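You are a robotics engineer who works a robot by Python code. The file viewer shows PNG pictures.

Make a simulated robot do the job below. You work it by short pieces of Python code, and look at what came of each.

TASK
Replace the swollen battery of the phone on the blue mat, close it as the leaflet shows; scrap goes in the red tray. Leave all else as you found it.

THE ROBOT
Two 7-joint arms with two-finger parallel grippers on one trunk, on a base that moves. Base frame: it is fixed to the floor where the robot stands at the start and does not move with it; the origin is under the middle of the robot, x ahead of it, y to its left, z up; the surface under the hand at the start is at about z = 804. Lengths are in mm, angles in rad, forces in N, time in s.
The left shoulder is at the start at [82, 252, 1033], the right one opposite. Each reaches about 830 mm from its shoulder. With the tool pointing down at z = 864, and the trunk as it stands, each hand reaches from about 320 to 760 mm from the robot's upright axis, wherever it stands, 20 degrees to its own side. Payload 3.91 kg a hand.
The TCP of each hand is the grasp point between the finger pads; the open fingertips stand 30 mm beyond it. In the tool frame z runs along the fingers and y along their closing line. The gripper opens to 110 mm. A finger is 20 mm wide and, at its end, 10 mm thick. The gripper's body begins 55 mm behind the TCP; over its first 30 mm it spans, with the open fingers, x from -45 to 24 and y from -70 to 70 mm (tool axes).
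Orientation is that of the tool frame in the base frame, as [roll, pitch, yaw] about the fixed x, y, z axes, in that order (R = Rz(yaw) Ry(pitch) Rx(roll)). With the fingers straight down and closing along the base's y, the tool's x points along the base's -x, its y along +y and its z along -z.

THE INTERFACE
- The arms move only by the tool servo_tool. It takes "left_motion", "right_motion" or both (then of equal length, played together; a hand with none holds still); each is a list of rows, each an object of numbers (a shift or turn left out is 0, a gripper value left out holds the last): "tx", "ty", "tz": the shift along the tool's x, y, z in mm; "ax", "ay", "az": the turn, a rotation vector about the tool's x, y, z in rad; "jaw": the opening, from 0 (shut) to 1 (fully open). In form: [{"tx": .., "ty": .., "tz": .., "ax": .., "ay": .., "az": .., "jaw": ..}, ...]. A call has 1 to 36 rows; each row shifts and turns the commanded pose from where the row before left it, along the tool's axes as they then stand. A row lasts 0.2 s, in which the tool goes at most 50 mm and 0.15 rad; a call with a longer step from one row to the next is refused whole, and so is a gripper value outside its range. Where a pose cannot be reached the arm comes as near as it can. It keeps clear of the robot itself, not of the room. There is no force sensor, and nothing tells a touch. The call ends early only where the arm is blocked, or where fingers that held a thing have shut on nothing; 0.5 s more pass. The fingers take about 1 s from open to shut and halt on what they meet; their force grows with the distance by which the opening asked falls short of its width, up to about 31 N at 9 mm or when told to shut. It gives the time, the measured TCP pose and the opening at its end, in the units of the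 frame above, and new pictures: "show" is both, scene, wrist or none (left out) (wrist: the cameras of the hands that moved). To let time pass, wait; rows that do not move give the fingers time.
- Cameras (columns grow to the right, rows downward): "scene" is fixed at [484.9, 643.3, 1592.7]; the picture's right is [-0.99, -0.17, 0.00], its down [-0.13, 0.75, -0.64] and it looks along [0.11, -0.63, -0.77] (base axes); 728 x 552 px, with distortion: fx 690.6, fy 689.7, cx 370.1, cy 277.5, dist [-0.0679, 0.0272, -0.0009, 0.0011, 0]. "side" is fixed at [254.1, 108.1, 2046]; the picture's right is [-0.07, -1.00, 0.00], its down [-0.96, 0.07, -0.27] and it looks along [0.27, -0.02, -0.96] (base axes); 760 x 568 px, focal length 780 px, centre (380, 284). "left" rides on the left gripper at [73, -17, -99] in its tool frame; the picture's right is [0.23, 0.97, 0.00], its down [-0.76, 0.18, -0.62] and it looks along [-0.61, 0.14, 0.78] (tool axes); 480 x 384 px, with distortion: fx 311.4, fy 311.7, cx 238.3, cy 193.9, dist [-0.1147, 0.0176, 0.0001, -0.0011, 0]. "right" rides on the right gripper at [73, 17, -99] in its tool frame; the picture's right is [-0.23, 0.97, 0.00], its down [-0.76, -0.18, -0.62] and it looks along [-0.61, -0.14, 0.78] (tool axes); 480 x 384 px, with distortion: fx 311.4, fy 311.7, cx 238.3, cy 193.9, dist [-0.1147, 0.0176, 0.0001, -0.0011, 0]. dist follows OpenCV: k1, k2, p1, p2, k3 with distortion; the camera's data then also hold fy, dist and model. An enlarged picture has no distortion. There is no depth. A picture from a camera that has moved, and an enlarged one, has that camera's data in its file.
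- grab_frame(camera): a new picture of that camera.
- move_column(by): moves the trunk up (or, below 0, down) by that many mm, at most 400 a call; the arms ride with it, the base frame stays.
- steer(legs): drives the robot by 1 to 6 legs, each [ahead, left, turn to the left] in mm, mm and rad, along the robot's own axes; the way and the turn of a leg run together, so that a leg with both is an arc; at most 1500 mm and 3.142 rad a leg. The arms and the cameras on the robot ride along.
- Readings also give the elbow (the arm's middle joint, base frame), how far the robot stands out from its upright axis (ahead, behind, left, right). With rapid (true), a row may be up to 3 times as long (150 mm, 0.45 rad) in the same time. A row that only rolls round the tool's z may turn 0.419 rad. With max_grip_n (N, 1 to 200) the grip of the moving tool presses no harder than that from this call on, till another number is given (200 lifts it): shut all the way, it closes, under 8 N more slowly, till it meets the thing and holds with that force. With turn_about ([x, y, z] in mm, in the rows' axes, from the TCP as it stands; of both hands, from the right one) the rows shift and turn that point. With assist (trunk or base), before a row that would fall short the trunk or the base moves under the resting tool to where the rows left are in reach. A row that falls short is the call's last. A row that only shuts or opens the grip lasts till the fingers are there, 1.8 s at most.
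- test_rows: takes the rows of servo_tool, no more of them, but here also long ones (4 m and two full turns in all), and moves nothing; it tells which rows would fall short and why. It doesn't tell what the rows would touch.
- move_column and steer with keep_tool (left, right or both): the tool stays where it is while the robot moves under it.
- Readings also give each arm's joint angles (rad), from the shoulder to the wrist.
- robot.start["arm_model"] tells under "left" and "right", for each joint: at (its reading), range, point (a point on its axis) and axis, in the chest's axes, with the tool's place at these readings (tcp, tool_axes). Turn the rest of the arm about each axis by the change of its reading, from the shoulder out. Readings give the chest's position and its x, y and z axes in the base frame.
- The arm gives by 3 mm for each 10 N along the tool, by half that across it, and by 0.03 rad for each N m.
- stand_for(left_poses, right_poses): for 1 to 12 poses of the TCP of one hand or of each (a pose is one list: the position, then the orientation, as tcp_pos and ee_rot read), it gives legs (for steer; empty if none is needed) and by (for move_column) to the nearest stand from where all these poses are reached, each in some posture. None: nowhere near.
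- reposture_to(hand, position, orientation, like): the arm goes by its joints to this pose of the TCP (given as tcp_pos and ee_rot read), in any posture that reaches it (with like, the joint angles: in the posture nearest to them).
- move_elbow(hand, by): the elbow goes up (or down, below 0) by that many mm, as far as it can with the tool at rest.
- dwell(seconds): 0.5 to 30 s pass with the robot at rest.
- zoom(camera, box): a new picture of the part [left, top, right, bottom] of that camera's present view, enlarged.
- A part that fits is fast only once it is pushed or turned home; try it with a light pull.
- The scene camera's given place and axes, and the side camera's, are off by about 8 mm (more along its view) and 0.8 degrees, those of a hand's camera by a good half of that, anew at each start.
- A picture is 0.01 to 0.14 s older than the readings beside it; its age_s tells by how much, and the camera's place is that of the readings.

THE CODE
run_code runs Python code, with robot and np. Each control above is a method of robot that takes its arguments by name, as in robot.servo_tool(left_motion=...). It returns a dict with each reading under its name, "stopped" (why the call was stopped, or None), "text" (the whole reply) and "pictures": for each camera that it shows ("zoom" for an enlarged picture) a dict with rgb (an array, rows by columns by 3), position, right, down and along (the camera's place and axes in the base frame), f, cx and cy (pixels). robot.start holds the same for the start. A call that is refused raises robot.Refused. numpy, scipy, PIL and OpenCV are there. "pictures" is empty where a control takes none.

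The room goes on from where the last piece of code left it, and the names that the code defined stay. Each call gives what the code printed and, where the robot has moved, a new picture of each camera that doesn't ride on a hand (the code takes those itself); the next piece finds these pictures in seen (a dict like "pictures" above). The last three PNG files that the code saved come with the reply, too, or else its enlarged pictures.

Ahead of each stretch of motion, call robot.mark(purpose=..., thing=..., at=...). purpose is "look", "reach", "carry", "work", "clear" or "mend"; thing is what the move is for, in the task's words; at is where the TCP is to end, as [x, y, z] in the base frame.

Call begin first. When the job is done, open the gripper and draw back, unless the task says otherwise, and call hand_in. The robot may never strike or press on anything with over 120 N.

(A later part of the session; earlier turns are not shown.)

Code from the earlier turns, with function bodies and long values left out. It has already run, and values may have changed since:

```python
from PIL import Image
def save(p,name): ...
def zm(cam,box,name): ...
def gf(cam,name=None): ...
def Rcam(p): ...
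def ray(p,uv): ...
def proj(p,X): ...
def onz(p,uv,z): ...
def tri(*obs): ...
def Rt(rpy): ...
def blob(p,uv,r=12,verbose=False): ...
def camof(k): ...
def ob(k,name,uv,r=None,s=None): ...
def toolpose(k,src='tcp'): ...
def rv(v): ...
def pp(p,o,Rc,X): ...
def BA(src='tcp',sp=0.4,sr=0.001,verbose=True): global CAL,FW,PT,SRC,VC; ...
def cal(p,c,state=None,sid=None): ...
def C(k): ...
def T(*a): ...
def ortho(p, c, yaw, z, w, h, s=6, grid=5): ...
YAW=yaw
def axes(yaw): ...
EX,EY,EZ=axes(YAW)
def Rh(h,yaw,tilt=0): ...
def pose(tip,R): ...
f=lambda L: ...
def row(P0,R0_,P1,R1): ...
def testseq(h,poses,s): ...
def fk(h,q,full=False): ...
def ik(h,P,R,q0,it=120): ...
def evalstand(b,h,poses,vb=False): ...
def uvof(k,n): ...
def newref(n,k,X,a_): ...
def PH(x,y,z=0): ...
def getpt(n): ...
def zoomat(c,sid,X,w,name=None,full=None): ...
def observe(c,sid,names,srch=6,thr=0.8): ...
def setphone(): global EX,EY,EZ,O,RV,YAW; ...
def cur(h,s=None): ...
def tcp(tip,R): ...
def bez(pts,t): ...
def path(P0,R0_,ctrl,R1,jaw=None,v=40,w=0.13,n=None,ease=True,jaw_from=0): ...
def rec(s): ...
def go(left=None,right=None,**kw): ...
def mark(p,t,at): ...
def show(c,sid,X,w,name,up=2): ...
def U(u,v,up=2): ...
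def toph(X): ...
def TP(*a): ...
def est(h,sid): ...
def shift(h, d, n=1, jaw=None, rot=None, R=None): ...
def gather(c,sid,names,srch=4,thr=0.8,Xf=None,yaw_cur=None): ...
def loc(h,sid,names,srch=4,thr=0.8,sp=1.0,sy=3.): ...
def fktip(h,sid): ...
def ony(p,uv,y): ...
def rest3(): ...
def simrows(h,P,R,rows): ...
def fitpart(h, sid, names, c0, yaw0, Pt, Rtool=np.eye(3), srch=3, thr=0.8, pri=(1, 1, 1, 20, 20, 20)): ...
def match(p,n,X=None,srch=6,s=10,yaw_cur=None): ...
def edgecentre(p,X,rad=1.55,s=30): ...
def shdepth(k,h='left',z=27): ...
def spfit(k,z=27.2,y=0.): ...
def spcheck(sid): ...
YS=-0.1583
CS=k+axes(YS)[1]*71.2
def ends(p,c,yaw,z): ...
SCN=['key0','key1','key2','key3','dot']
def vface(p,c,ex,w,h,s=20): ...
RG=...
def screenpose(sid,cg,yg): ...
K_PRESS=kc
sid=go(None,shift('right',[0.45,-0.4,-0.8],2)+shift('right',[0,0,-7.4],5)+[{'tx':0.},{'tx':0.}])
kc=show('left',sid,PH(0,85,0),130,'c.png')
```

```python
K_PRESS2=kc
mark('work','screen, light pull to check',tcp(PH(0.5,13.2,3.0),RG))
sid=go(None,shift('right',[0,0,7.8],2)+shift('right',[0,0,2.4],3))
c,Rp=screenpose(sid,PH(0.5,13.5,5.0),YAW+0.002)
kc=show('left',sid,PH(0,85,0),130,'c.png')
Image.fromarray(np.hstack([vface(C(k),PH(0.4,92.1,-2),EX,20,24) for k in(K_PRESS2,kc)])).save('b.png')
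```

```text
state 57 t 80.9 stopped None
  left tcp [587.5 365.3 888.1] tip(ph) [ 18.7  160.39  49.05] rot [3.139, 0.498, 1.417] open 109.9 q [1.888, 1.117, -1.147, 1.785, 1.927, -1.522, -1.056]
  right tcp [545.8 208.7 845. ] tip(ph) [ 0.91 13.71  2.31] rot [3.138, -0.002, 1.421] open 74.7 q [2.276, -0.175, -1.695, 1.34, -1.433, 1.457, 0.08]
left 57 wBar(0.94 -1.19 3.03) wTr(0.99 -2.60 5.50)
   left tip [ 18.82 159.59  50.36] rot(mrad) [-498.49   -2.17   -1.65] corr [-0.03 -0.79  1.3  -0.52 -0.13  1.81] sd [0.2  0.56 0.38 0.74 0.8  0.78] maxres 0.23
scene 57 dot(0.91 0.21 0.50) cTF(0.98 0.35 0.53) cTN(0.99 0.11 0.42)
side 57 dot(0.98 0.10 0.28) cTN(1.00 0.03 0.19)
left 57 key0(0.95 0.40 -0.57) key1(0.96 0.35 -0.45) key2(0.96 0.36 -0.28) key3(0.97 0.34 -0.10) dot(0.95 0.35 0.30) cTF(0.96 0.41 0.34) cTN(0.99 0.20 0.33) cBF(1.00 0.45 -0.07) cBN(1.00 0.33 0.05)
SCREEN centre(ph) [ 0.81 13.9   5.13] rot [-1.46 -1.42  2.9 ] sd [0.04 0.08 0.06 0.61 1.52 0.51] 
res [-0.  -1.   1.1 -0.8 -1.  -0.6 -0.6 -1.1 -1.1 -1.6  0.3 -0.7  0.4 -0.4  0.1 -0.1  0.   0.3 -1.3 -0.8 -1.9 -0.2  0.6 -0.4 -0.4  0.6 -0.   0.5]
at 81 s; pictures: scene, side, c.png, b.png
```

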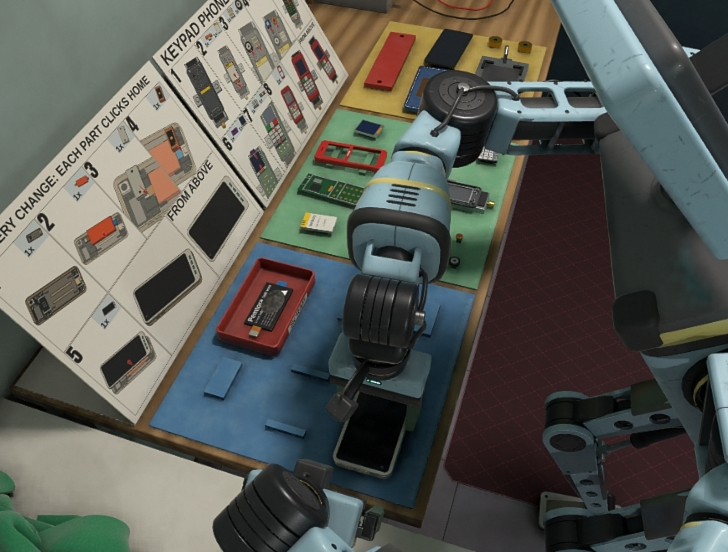

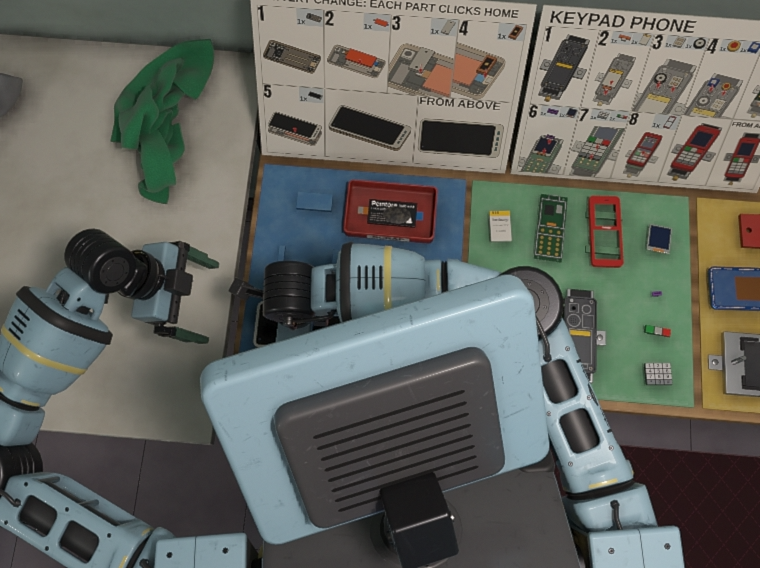

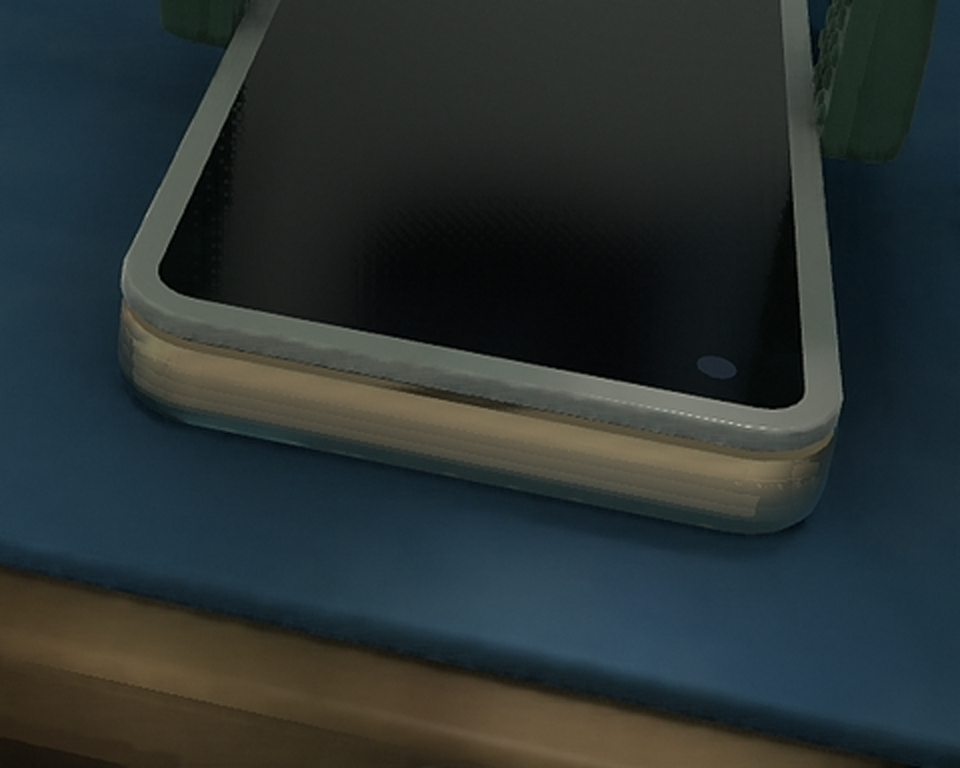

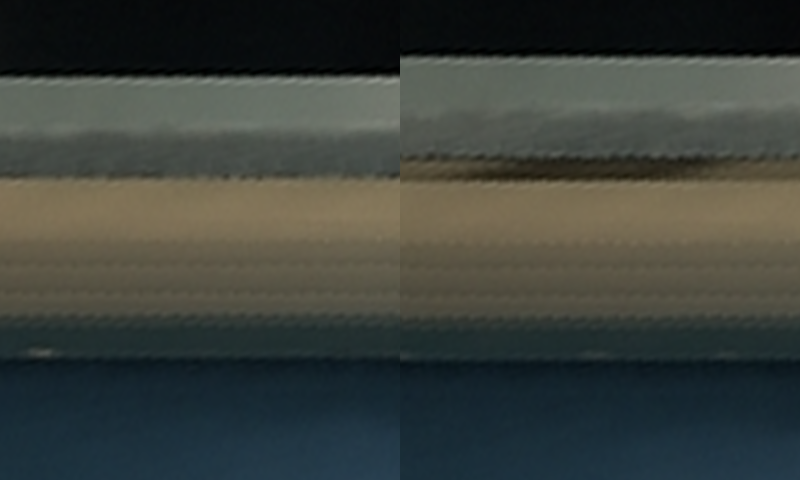

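```python
mark('work','screen, lifted clear',tcp(PH(0.5,13.2,22),RG))
sid=go(None,shift('right',[0,0,19],2))
kc=show('left',sid,PH(0,70,5),150,'c.png')
loc('left',sid,['wBar','wTr'],srch=7,thr=0.9,sp=0.7);gather('left',sid,['shA','shB','lens','tM','tN','tF'],thr=0.7)
kb=show('left',sid,PH(0,90,20),80,'b.png')
a=zm('scene',[50,290,220,410],'a.png')
```

```text
state 58 t 81.7 stopped None
  left tcp [587.5 365.3 888. ] tip(ph) [ 18.7  160.39  48.95] rot [3.139, 0.498, 1.417] open 109.9 q [1.888, 1.117, -1.147, 1.785, 1.927, -1.522, -1.056]
  right tcp [545.7 208.7 863.4] tip(ph) [ 0.84 13.67 20.71] rot [3.137, -0.001, 1.42] open 74.7 q [2.304, -0.171, -1.669, 1.339, -1.412, 1.485, 0.077]
left 58 wBar(0.90 -1.18 2.93) wTr(0.99 -2.51 5.17)
   left tip [ 18.86 159.55  50.18] rot(mrad) [-498.43   -2.17   -1.59] corr [ 0.   -0.84  1.22 -0.45 -0.12  1.86] sd [0.2  0.56 0.38 0.73 0.79 0.78] maxres 0.2
left 58 lens(0.95 0.42 -0.07) tM(0.80 0.41 -0.12) tN(0.83 0.50 -0.05) tF(0.77 0.40 -0.05)
at 82 s; pictures: scene, side, c.png, b.png, a.png
```

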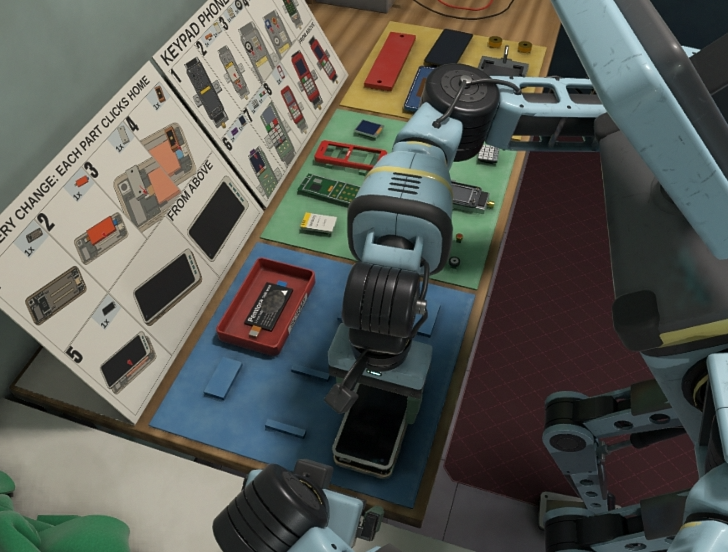

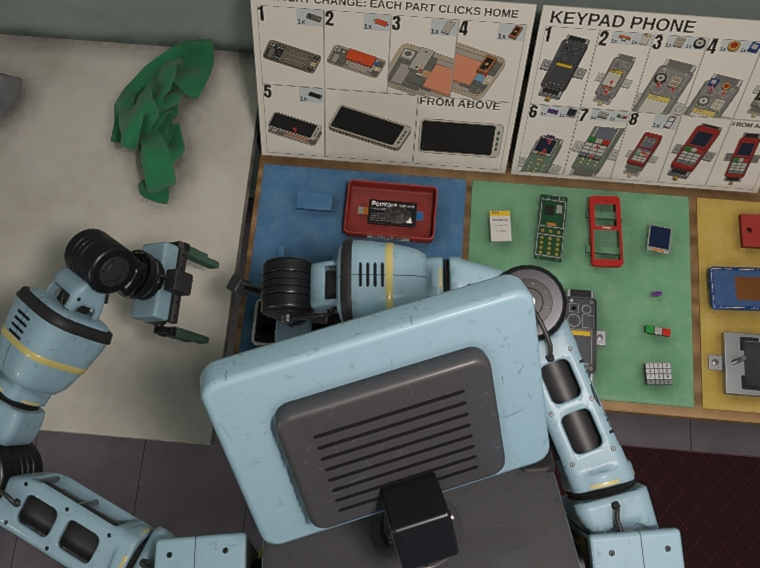

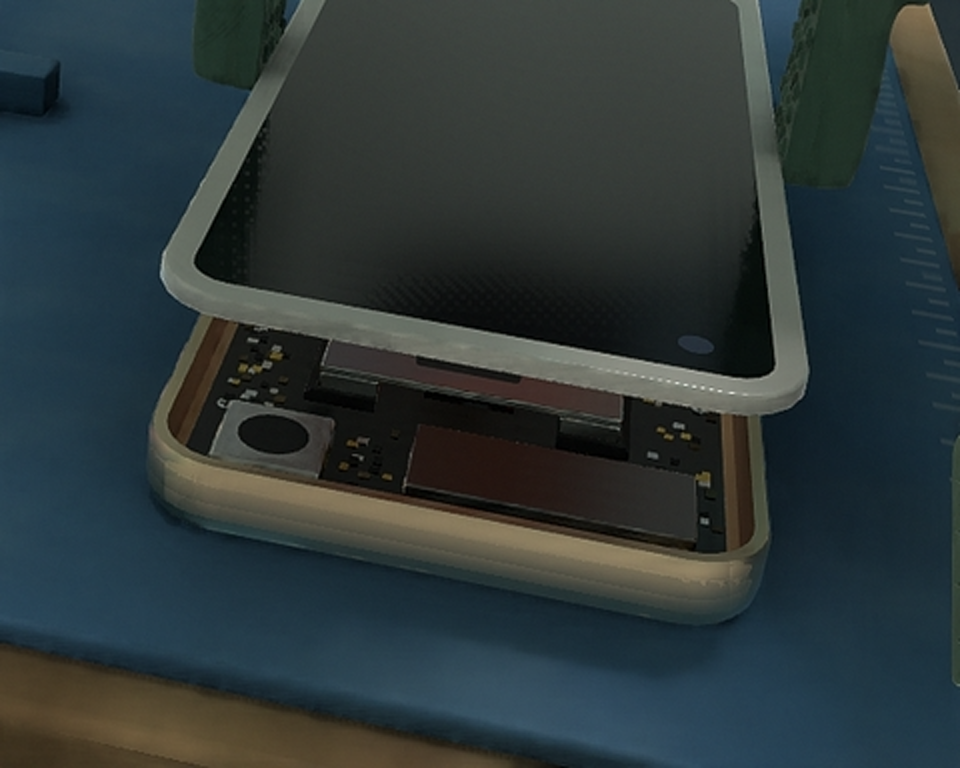

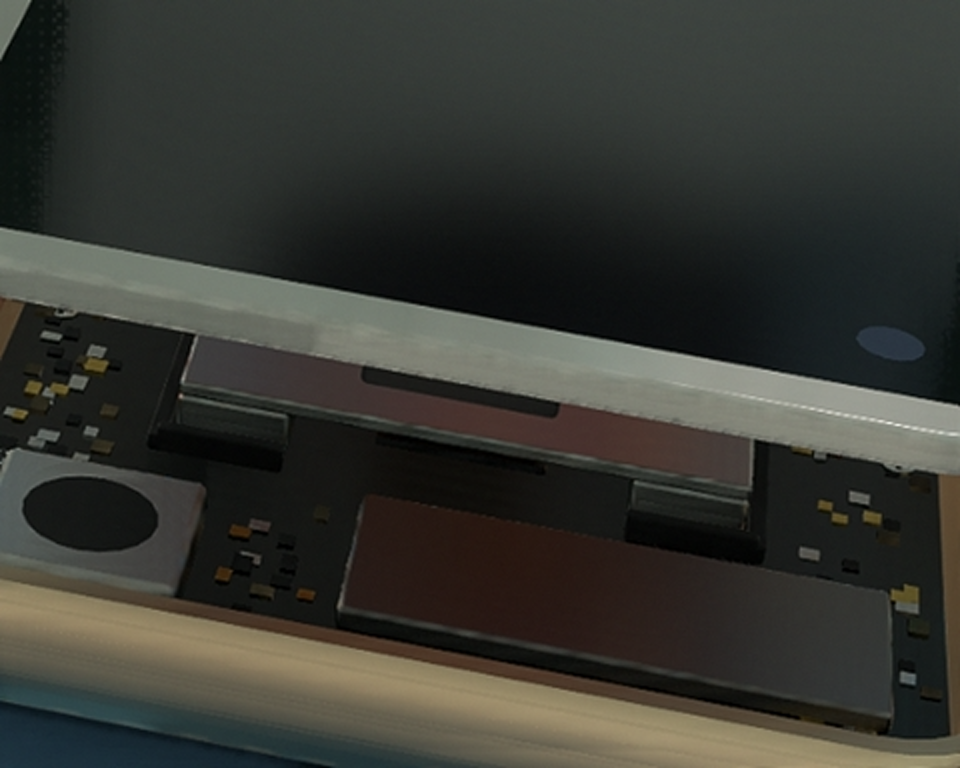

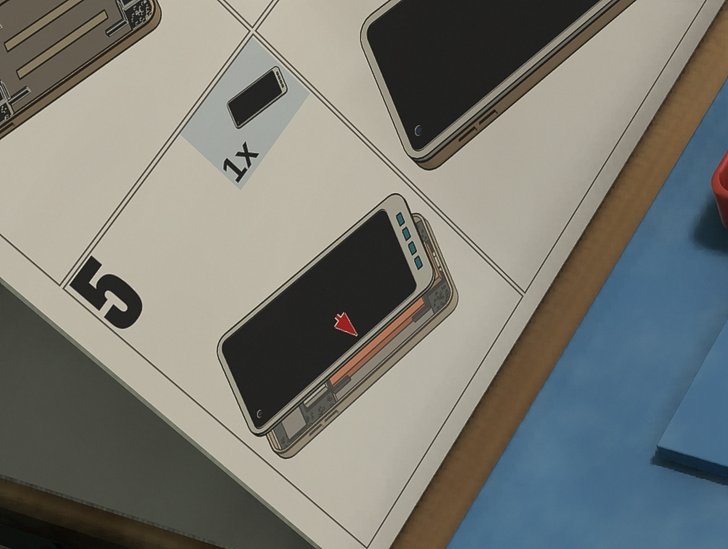

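```python
mark('carry','screen, onto the phone',tcp(PH(0.5,13.2,1.4),RG))
sid=go(None,shift('right',[-0.2,-0.2,-13],1,rot=[0,0,-0.001])+shift('right',[0,0,-4.9],2))
c,Rp=screenpose(sid,PH(0.5,13.5,7.0),YAW+0.002)
```

```text
state 59 t 82.5 stopped None
  left tcp [587.6 365.3 887.9] tip(ph) [ 18.8  160.41  48.85] rot [3.139, 0.498, 1.417] open 109.9 q [1.888, 1.117, -1.147, 1.785, 1.927, -1.522, -1.056]
  right tcp [545.2 208.2 845.6] tip(ph) [ 0.34 13.16  2.91] rot [3.14, -0.003, 1.419] open 74.7 q [2.276, -0.173, -1.691, 1.346, -1.435, 1.461, 0.084]
left 59 wBar(0.94 -1.10 3.04) wTr(0.99 -2.51 5.38)
   left tip [ 18.84 159.52  50.12] rot(mrad) [-498.46   -2.2    -1.43] corr [-0.13 -0.86  1.27 -0.48 -0.11  2.02] sd [0.2  0.57 0.38 0.73 0.79 0.78] maxres 0.21
scene 59 dot(0.91 -0.72 0.27) cTF(0.96 -0.62 0.27) cTN(0.99 -0.90 0.23)
side 59 dot(0.98 -0.76 0.08) cTN(1.00 -0.87 -0.03)
left 59 key0(0.95 -0.43 -0.53) key1(0.96 -0.47 -0.35) key2(0.96 -0.49 -0.33) key3(0.97 -0.44 -0.01) dot(0.92 -0.54 0.10) cTF(0.96 -0.52 0.13) cTN(0.99 -0.68 0.29) cBF(1.00 -0.33 -0.31) cBN(1.00 -0.52 -0.02)
SCREEN centre(ph) [-0.06 13.68  7.08] rot [-1.22 -2.84  3.55] sd [0.04 0.08 0.06 0.6  1.47 0.5 ] 
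res [-0.2 -0.8  0.5 -0.4 -1.8 -0.9 -0.3 -0.6 -0.9 -1.3  0.2 -0.4  0.2 -0.1  0.4 -0.2 -0.2  0.4 -1.5 -1.5 -1.7 -0.2  0.4 -0.  -0.7  0.3  0.4  0.1]
at 83 s; pictures: scene, side, 1517_zoom.png, 1518_zoom.png, 1519_zoom.png
```

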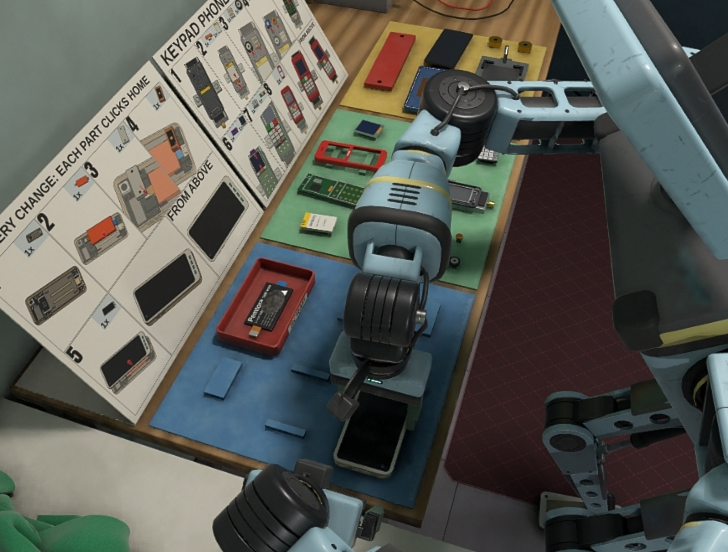

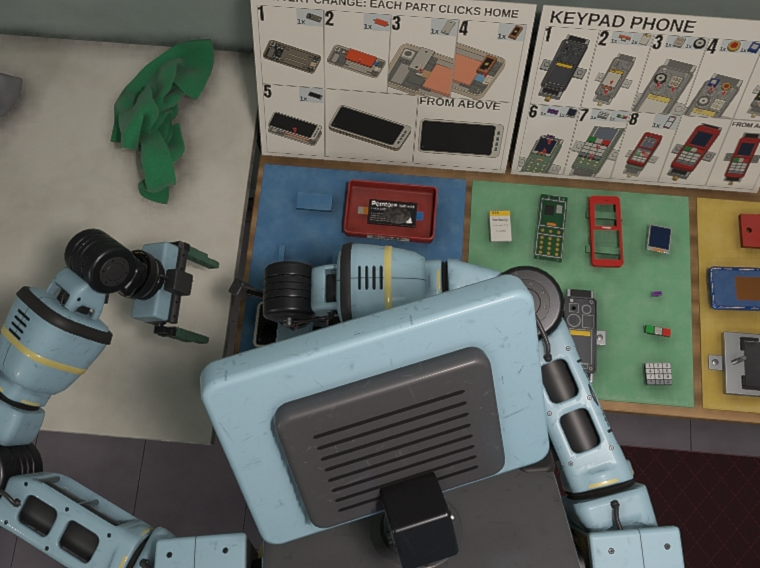

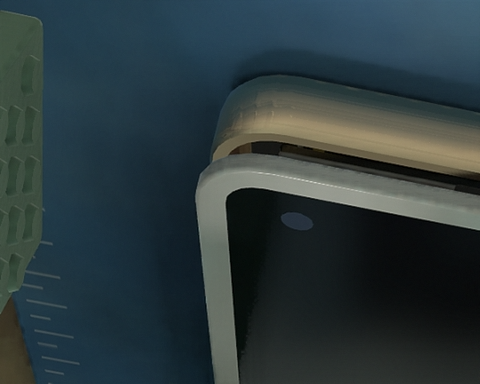

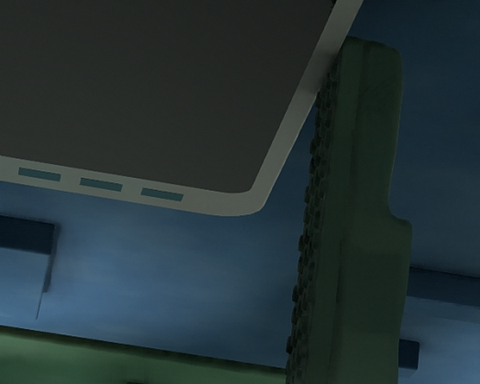

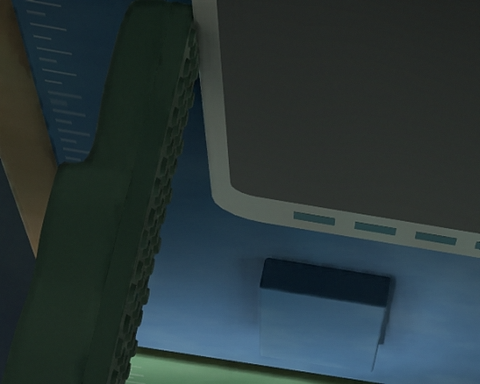

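```python
sid=go(None,shift('right',[0.6,-0.15,-0.7],1)+shift('right',[0,0,-4.0],3))
c,Rp=screenpose(sid,PH(0.5,13.5,4.0),YAW+0.002)
if toph(c)[2]<4.4:
    sid=go(None,[{'jaw':80.5/110}])
    c,Rp=screenpose(sid,PH(0.5,13.5,3.9),YAW+0.002);fitpart('right',sid,SCN,CS,YS,[0.3,0,27.0])
kc=show('left',sid,PH(0,85,0),130,'c.png')
Image.fromarray(np.hstack([vface(C(k),PH(0.4,92.1,-2),EX,20,24) for k in(K_PRESS2,kc)])).save('b.png')
```

```text
state 60 t 83.6 stopped None
  left tcp [587.3 365.3 888. ] tip(ph) [ 18.51 160.36  48.95] rot [3.139, 0.498, 1.417] open 109.9 q [1.888, 1.117, -1.147, 1.785, 1.927, -1.522, -1.056]
  right tcp [545.7 207.7 844.4] tip(ph) [ 0.81 12.68  1.71] rot [-3.14, -0.001, 1.42] open 74.7 q [2.271, -0.173, -1.693, 1.34, -1.435, 1.457, 0.079]
left 60 wBar(0.94 -1.29 3.07) wTr(0.99 -2.60 5.30)
   left tip [ 18.76 159.45  50.22] rot(mrad) [-498.38   -2.14   -1.67] corr [ 0.08 -0.92  1.27 -0.4  -0.12  1.78] sd [0.2  0.57 0.38 0.72 0.79 0.78] maxres 0.25
scene 60 dot(0.93 0.32 -0.43) cTF(0.97 0.54 -0.38) cTN(0.99 0.22 -0.41)
side 60 dot(0.98 0.26 -0.19) cTF(0.97 0.32 0.19) cTN(1.00 0.18 -0.19)
left 60 key0(0.95 0.45 -1.79) key1(0.96 0.33 -1.59) key2(0.96 0.35 -1.50) key3(0.97 0.38 -1.43) dot(0.95 0.35 -1.33) cTF(0.96 0.59 -1.23) cTN(0.99 0.20 -1.11) cBF(1.00 0.50 -1.51) cBN(1.00 0.22 -1.37)
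SCREEN centre(ph) [ 0.85 13.34  4.56] rot [ 0.91 -1.47  2.44] sd [0.04 0.07 0.06 0.61 1.49 0.51] 
res [-0.5 -0.3  1.  -0.4 -1.3 -0.7 -0.7 -1.3  1.7 -1.1 -0.6 -1.8  0.2 -0.5  0.7  0.   0.1  0.  -0.5  0.  -1.9 -1.7 -1.2 -0.2 -0.4 -0.1 -0.   0.4  0.3
  0.2]
at 84 s; pictures: scene, side, c.png, b.png
```

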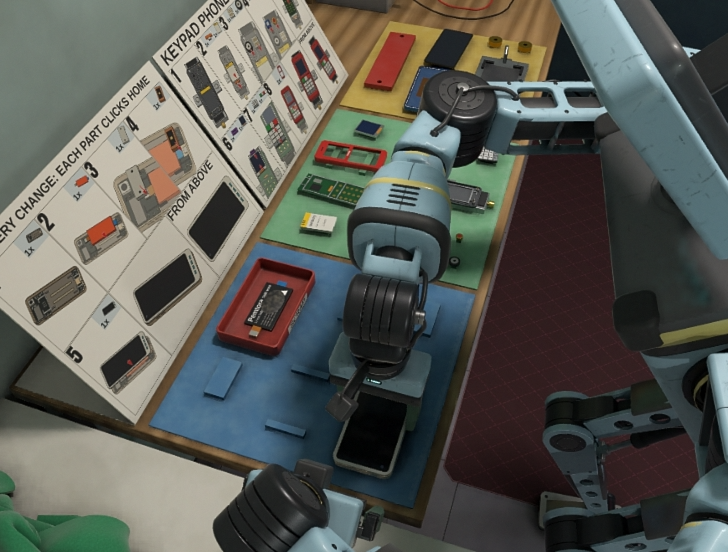

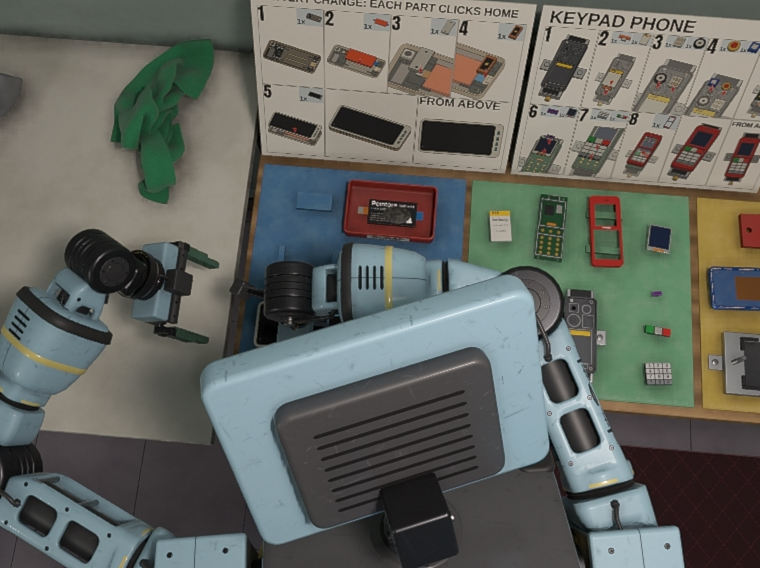

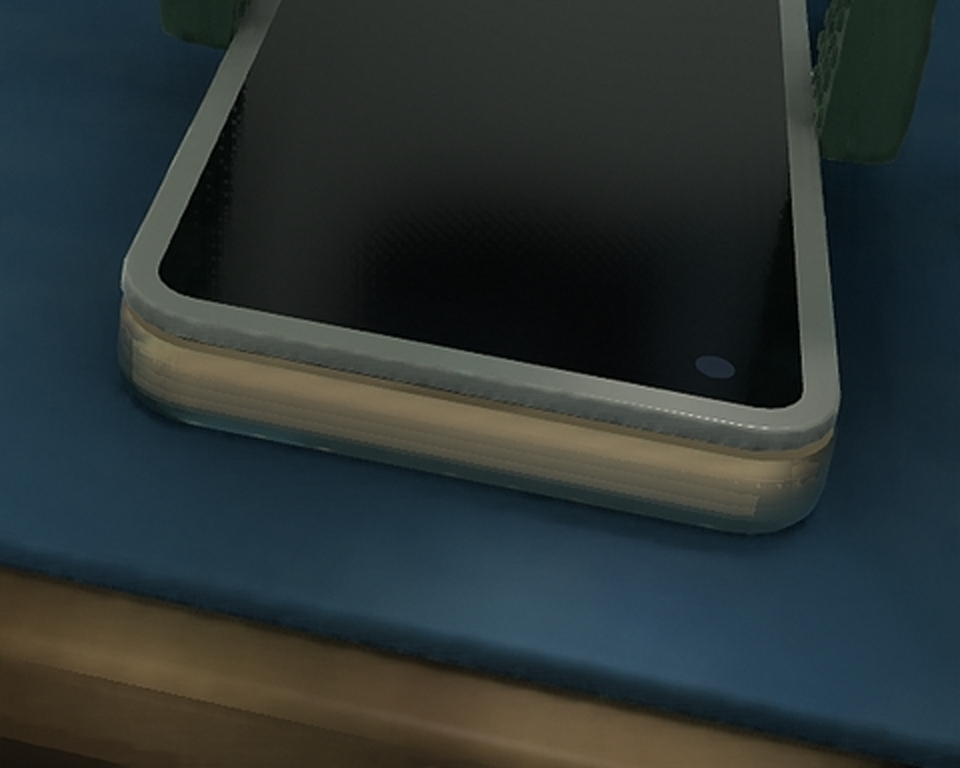

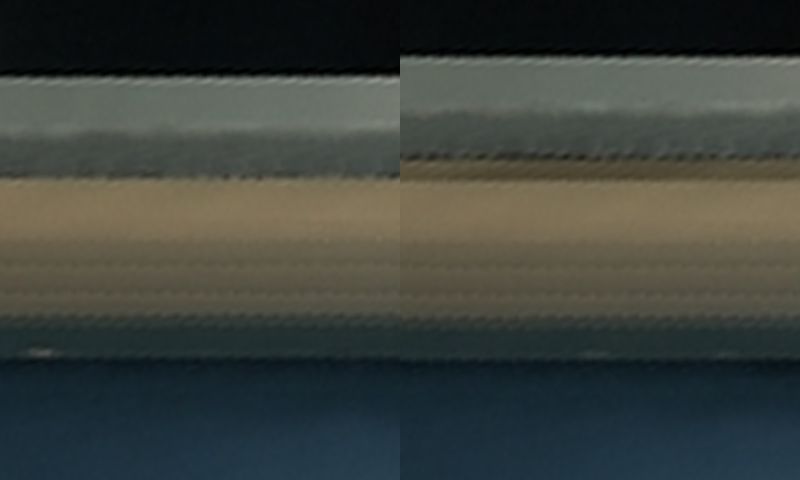

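```python
mark('work','screen, pressed home from above',tcp(PH(0.5,13.2,3.5),RG))
sid=go(None,shift('right',[-0.2,0.2,1.5],1,jaw=80)+[{'jaw':80/110}]+shift('right',[0,0,7],2)+[{'tx':0.},{'jaw':63/110}])
c,Rp=screenpose(sid,PH(0.5,13.5,4.6),YAW+0.002);fitpart('right',sid,SCN,CS,YS,[0.6,0,34.0],pri=(2,2,2,6,6,20))
kc=show('left',sid,PH(0,45,0),150,'c.png')
```

```text
state 61 t 85.1 stopped None
  left tcp [587.5 365.3 887.9] tip(ph) [ 18.7  160.39  48.85] rot [3.139, 0.498, 1.417] open 109.9 q [1.888, 1.117, -1.147, 1.785, 1.927, -1.522, -1.056]
  right tcp [546.7 208.3 849.7] tip(ph) [ 1.71 13.48  7.01] rot [-3.14, -0.003, 1.42] open 63.0 q [2.279, -0.171, -1.684, 1.344, -1.429, 1.466, 0.08]
left 61 wBar(0.93 -1.21 2.88) wTr(0.98 -2.59 5.32)
   left tip [ 18.88 159.67  50.12] rot(mrad) [-498.5    -2.17   -1.72] corr [ 0.04 -0.72  1.26 -0.53 -0.14  1.74] sd [0.2  0.55 0.38 0.74 0.8  0.78] maxres 0.25
scene 61 dot(0.95 -0.08 0.43) cTF(0.98 -0.03 0.47) cTN(0.99 -0.12 0.38)
side 61 dot(0.98 -0.18 -0.25) cTN(1.00 -0.28 -0.38)
left 61 key0(0.96 -0.00 2.41) key1(0.96 0.07 2.39) key2(0.97 0.20 2.47) key3(0.97 0.28 2.59) dot(0.93 0.35 1.38) cTF(0.97 -0.09 1.59) cTN(0.99 0.30 1.38) cBF(1.00 -0.12 2.70) cBN(1.00 0.33 2.58)
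SCREEN centre(ph) [ 0.61 13.44  3.64] rot [-0.17  0.96  2.26] sd [0.03 0.07 0.05 0.58 1.48 0.46] 
res [-0.3 -0.6  0.8 -0.3 -0.8 -0.5 -0.1 -0.6 -0.9 -1.4  0.2 -0.5  0.3 -0.4 -0.1 -0.2 -0.1  0.3 -1.  -0.9 -1.1  0.1  0.4 -0.3 -0.2  0.4  0.4  0.7]
right 61 key0(0.96 0.48 -0.35) key1(0.98 0.38 -0.43) key2(0.98 0.37 -0.47) key3(0.99 0.36 -0.47) dot(0.88 -0.10 -0.26)
   part centre(ph) [ 1.9  13.93  3.24] rot(ph,mrad) [2.87 1.59 2.16] in tool [ 0.44  0.2  33.77] sd [0.14 0.06 0.39 5.78 2.88 1.96] maxres 0.7
at 85 s; pictures: scene, side, c.png
```

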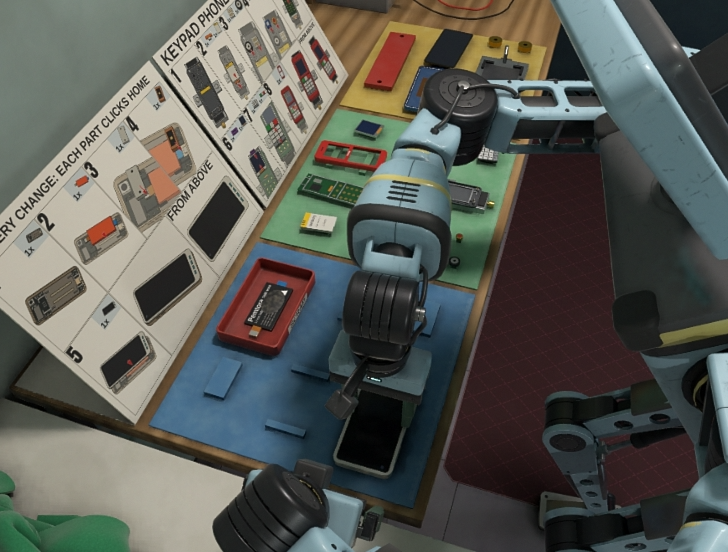

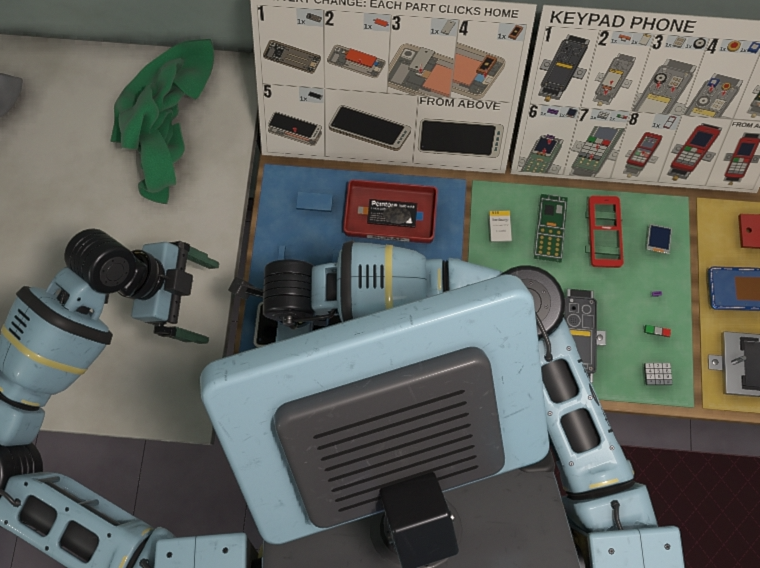

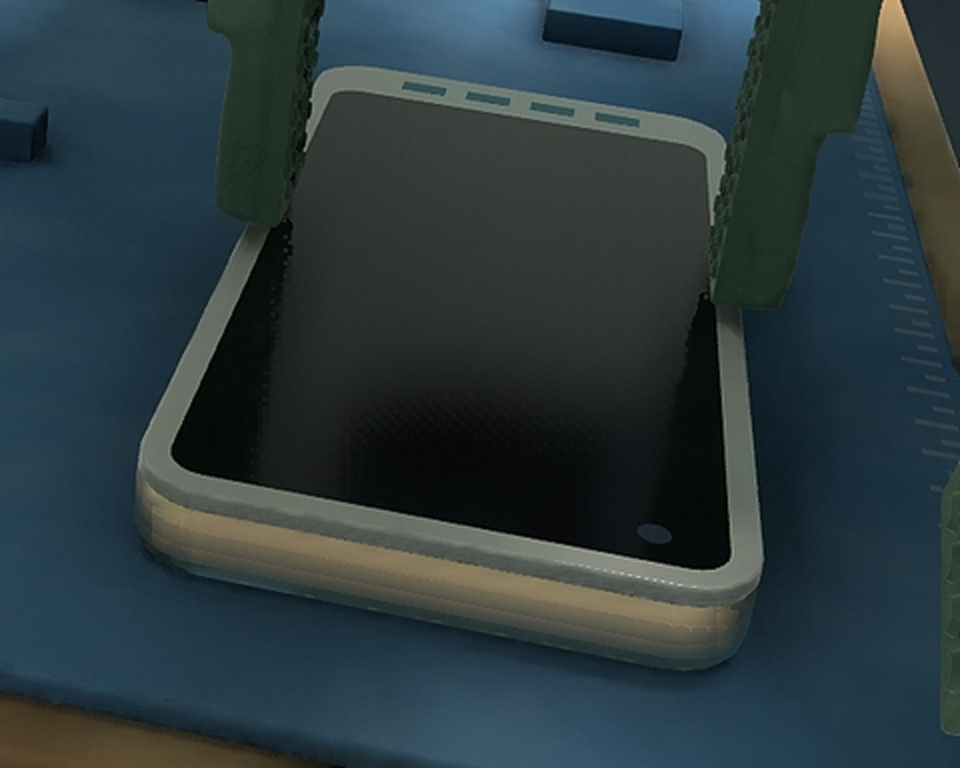

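```python
sid=go(None,shift('right',[0,0,-3.5],1)+shift('right',[0,0,-7.2],5)+[{'tx':0.},{'tx':0.}])
c,Rp=screenpose(sid,PH(0.5,13.5,3.5),YAW+0.002);fitpart('right',sid,SCN,CS,YS,[0.5,0,30.0],pri=(2,2,2,4,4,20))
K_P3=kc=show('left',sid,PH(0,85,0),130,'c.png')
```

```text
state 62 t 86.8 stopped None
  left tcp [586.6 364.3 889.9] tip(ph) [ 17.96 159.27  50.85] rot [3.139, 0.498, 1.417] open 109.9 q [1.888, 1.117, -1.147, 1.785, 1.927, -1.522, -1.056]
  right tcp [545.2 207.8 845.8] tip(ph) [ 0.3  12.76  3.11] rot [-3.14, -0.003, 1.42] open 63.0 q [2.272, -0.171, -1.688, 1.34, -1.435, 1.461, 0.079]
left 62 wBar(0.94 -0.31 -0.82) wTr(0.99 -0.31 -1.43)
   left tip [ 18.32 159.59  50.63] rot(mrad) [-497.85   -1.77   -2.24] corr [ 0.39  0.26 -0.22  0.16  0.01  1.14] sd [0.19 0.46 0.3  0.65 0.79 0.78] maxres 0.08
scene 62 dot(0.92 0.06 -0.06) cTF(0.98 0.19 0.00) cTN(0.99 -0.03 -0.10)
side 62 dot(0.98 -0.04 -0.11) cTF(0.93 -0.24 0.41) cTN(1.00 -0.10 -0.18)
left 62 key0(0.95 0.05 -0.81) key1(0.96 0.01 -0.73) key2(0.96 0.00 -0.73) key3(0.97 -0.01 -0.71) dot(0.95 0.05 -0.48) cTF(0.97 0.23 -0.21) cTN(0.99 -0.10 -0.41) cBF(1.00 0.07 -0.35) cBN(1.00 -0.17 -0.51)
SCREEN centre(ph) [ 0.51 13.49  3.72] rot [-0.26  1.19  2.03] sd [0.04 0.08 0.06 0.61 1.5  0.49] 
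res [ 0.4 -0.4  1.4 -0.3 -0.5 -0.3 -1.  -0.7  2.9 -1.8 -1.4 -1.2  0.1 -0.6  0.2 -0.2 -0.  -0.2 -0.1 -0.  -1.1 -0.9 -2.4 -0.1  0.6 -0.1 -0.3  0.5  1.
  0.8]
right 62 key0(0.96 0.29 0.26) key1(0.98 0.25 0.17) key2(0.98 0.24 0.17) key3(0.99 0.27 0.19) dot(0.93 -0.10 0.03)
   part centre(ph) [ 0.36 13.36  3.04] rot(ph,mrad) [3.19 1.14 1.57] in tool [ 0.59  0.06 30.07] sd [0.1  0.05 0.27 3.92 2.48 1.41] maxres 0.54
at 87 s; pictures: scene, side, c.png
```

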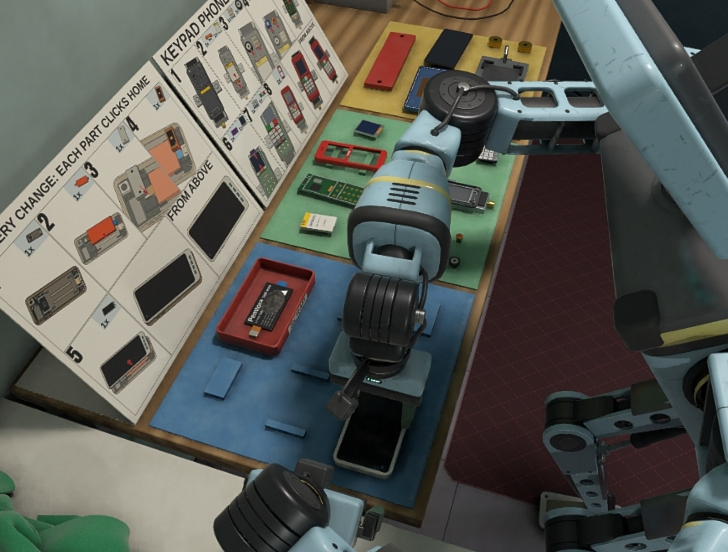

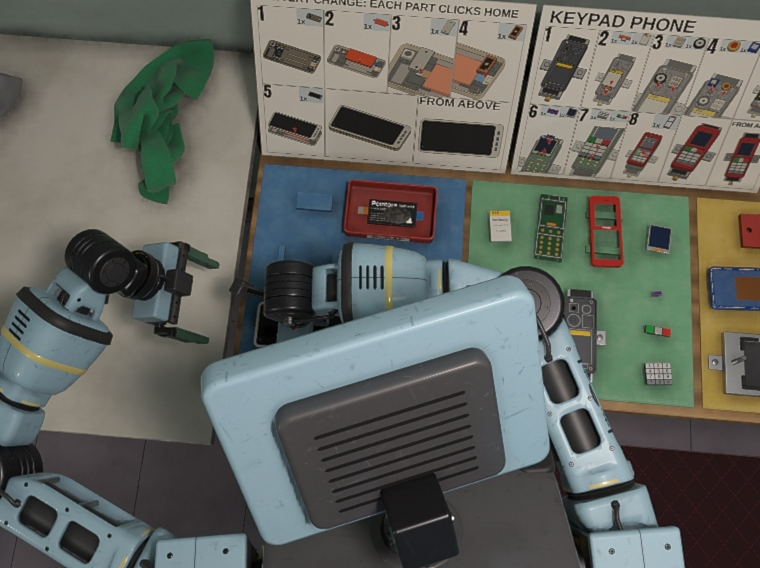

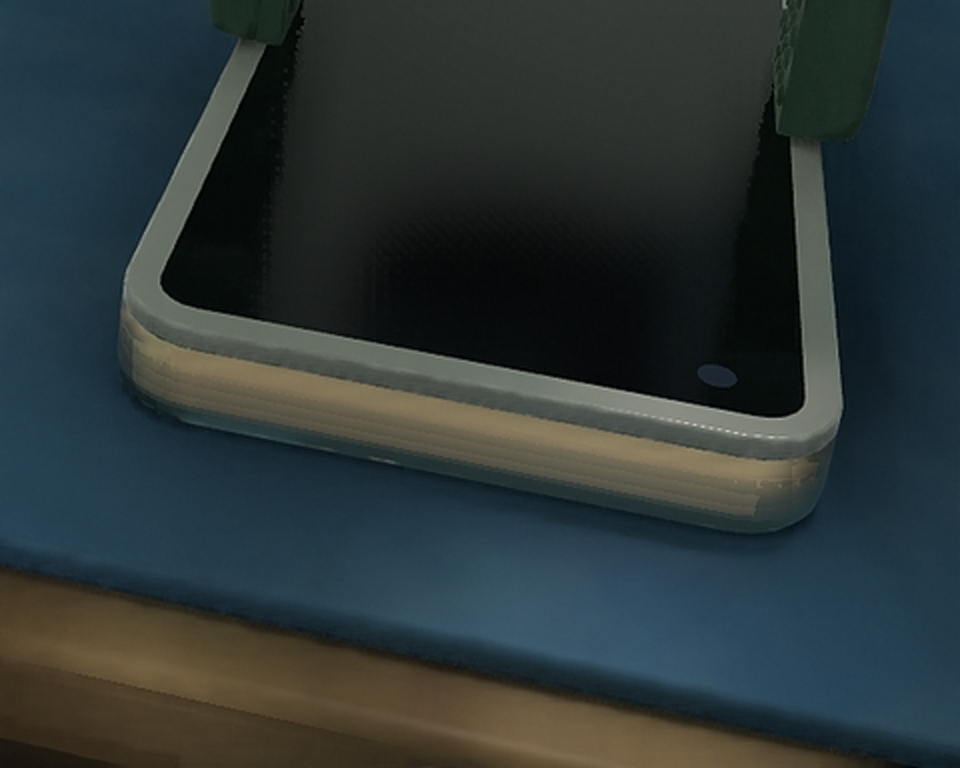

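```python
mark('work','screen, light pull to check',tcp(PH(0.5,13.2,2.2),RG))
sid=go(None,shift('right',[0,0,10.2],2)+[{'tx':0.},{'jaw':80/110}]+shift('right',[0,0,-4.8],2))
c,_=fitpart('right',sid,SCN,CS,YS,[0.5,0,28.5],pri=(2,2,2,4,4,20))
screenpose(sid,PH(0.5,13.5,3.6),YAW+0.002)
kc=show('left',sid,PH(0,45,0),150,'c.png')
```

```text
state 63 t 88.6 stopped None
  left tcp [586.9 365.  889. ] tip(ph) [ 18.15 160.01  49.95] rot [3.139, 0.498, 1.417] open 109.9 q [1.888, 1.117, -1.147, 1.785, 1.927, -1.522, -1.056]
  right tcp [546.1 208.  844.5] tip(ph) [ 1.16 13.04  1.81] rot [-3.14, -0.001, 1.42] open 79.9 q [2.271, -0.171, -1.689, 1.342, -1.436, 1.461, 0.08]
right 63 key0(0.97 0.16 0.80) key1(0.98 0.18 0.78) key2(0.98 0.18 0.76) key3(0.99 0.30 0.73) dot(0.95 -0.17 0.10)
   part centre(ph) [ 1.05 13.7   2.82] rot(ph,mrad) [1.33 0.87 2.24] in tool [ 0.66 -0.11 28.99] sd [0.1  0.05 0.27 3.92 2.45 1.43] maxres 0.81
left 63 wBar(0.93 -1.09 0.74) wTr(0.99 -1.69 1.41)
   left tip [ 18.82 159.87  50.34] rot(mrad) [-498.16   -2.04   -1.87] corr [ 0.61 -0.23  0.38 -0.17 -0.11  1.56] sd [0.19 0.47 0.31 0.66 0.79 0.78] maxres 0.11
scene 63 dot(0.92 0.04 -0.02) cTF(0.98 0.19 0.04) cTN(0.99 -0.06 -0.11)
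side 63 dot(0.98 -0.07 -0.13) cTN(1.00 -0.11 -0.18)
left 63 key0(0.95 0.03 -0.48) key1(0.96 -0.03 -0.59) key2(0.96 -0.01 -0.36) key3(0.97 0.02 -0.42) dot(0.98 -0.04 -0.35) cTF(0.96 0.17 -0.09) cTN(0.99 -0.19 -0.27) cBF(1.00 0.07 -0.11) cBN(1.00 -0.09 -0.20)
SCREEN centre(ph) [ 0.49 13.46  3.71] rot [-0.13  0.77  2.26] sd [0.04 0.08 0.06 0.59 1.49 0.5 ] 
res [ 0.6 -0.5  2.  -0.4 -0.4 -0.1 -0.7 -0.5 -1.  -0.8  0.  -0.4  0.5 -0.6  0.1  0.1 -0.3 -0.1 -0.2 -0.8 -2.5 -0.   1.7  0.1 -0.6  0.4  0.6  0.8]
at 89 s; pictures: scene, side, c.png
```

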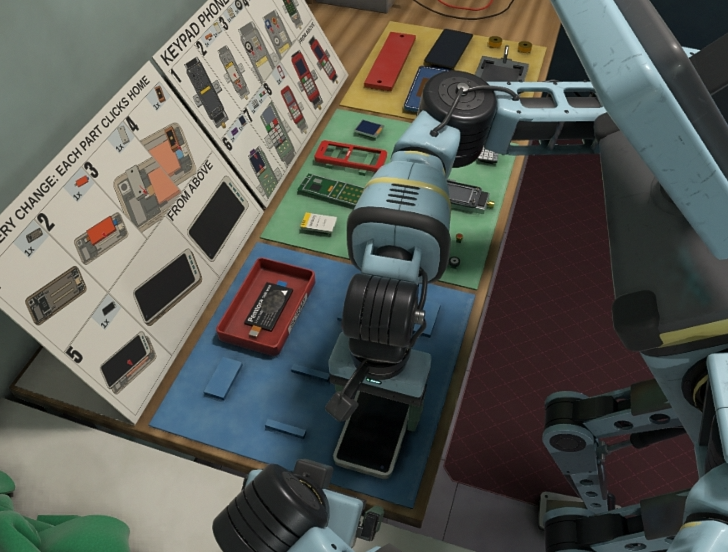

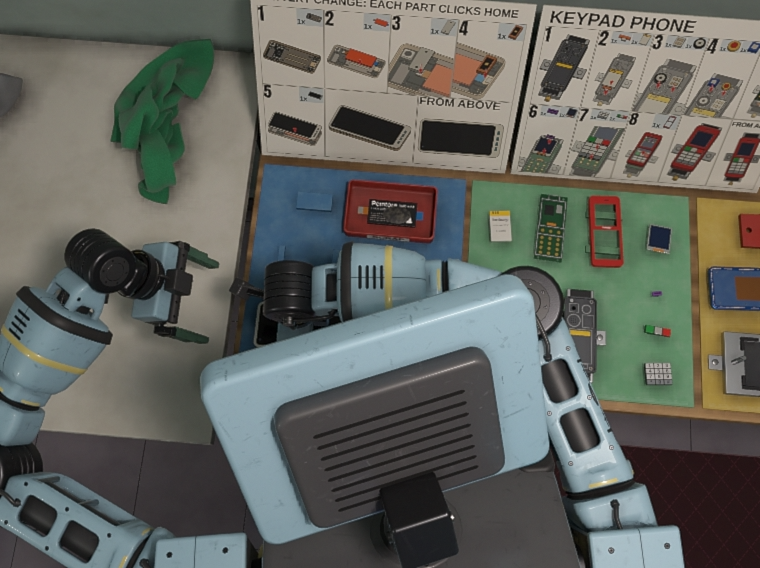

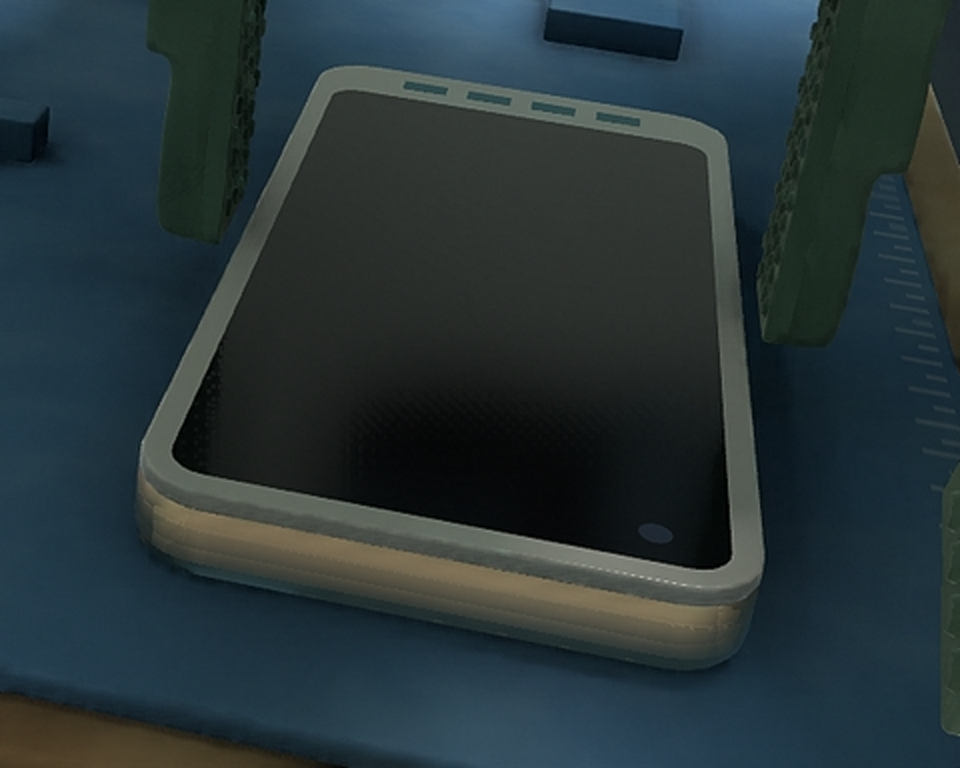

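```python
sid=go(None,[{'tz':0.35,'jaw':0.},{'jaw':0.}]+shift('right',[0,0,2.7],3),max_grip_n=15)
fitpart('right',sid,SCN,CS,YS,[0.5,0,28.5],pri=(2,2,2,4,4,20))
screenpose(sid,PH(0.5,13.5,5.4),YAW+0.002)
kc=show('left',sid,PH(0,85,0),130,'c.png')
Image.fromarray(np.hstack([vface(C(k),PH(0.4,92.1,-2),EX,20,24) for k in(K_P3,kc)])).save('b.png')
```

```text
state 64 t 90.3 stopped None
  left tcp [587.  365.  888.9] tip(ph) [ 18.25 160.02  49.85] rot [3.139, 0.498, 1.417] open 109.9 q [1.888, 1.117, -1.147, 1.785, 1.927, -1.522, -1.056]
  right tcp [544.2 208.7 845.8] tip(ph) [-0.73 13.41  3.11] rot [3.14, 0.0, 1.42] open 75.1 q [2.274, -0.171, -1.688, 1.342, -1.435, 1.464, 0.08]
right 64 key0(0.96 0.20 0.48) key1(0.98 0.18 0.45) key2(0.98 0.16 0.42) key3(0.99 0.24 0.39) dot(0.96 -0.20 0.10)
   part centre(ph) [-0.79 14.08  4.39] rot(ph,mrad) [ 0.17 -2.08  2.  ] in tool [ 0.67 -0.06 28.72] sd [0.1  0.05 0.27 3.92 2.44 1.42] maxres 0.73
left 64 wBar(0.93 -1.08 0.81) wTr(0.99 -1.60 1.29)
   left tip [ 18.92 159.78  50.22] rot(mrad) [-498.06   -1.99   -1.89] corr [ 0.6  -0.33  0.37 -0.07 -0.08  1.53] sd [0.19 0.47 0.31 0.65 0.79 0.78] maxres 0.18
scene 64 dot(0.93 -0.11 0.44) cTF(0.98 -0.05 0.49) cTN(0.99 -0.18 0.45)
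side 64 dot(0.98 -0.20 -0.29) cTN(1.00 -0.28 -0.42)
left 64 key0(0.96 -0.09 2.61) key1(0.96 0.00 2.62) key2(0.97 0.11 2.67) key3(0.97 0.20 2.71) dot(0.95 0.29 1.48) cTF(0.97 -0.19 1.76) cTN(0.99 0.21 1.53) cBF(1.00 -0.23 2.90) cBN(1.00 0.26 2.67)
SCREEN centre(ph) [ 0.54 13.43  4.36] rot [-0.38  1.49  2.08] sd [0.03 0.08 0.06 0.59 1.46 0.46] 
res [-0.  -0.3  1.3 -0.1 -0.6 -0.8 -0.3 -0.2 -1.1 -0.9  0.1 -0.5  0.1 -0.3 -0.1 -0.1 -0.   0.2 -0.7 -1.  -1.   0.1  1.1  0.  -0.1  0.3  0.4  0.5]
at 90 s; pictures: scene, side, c.png, b.png
```

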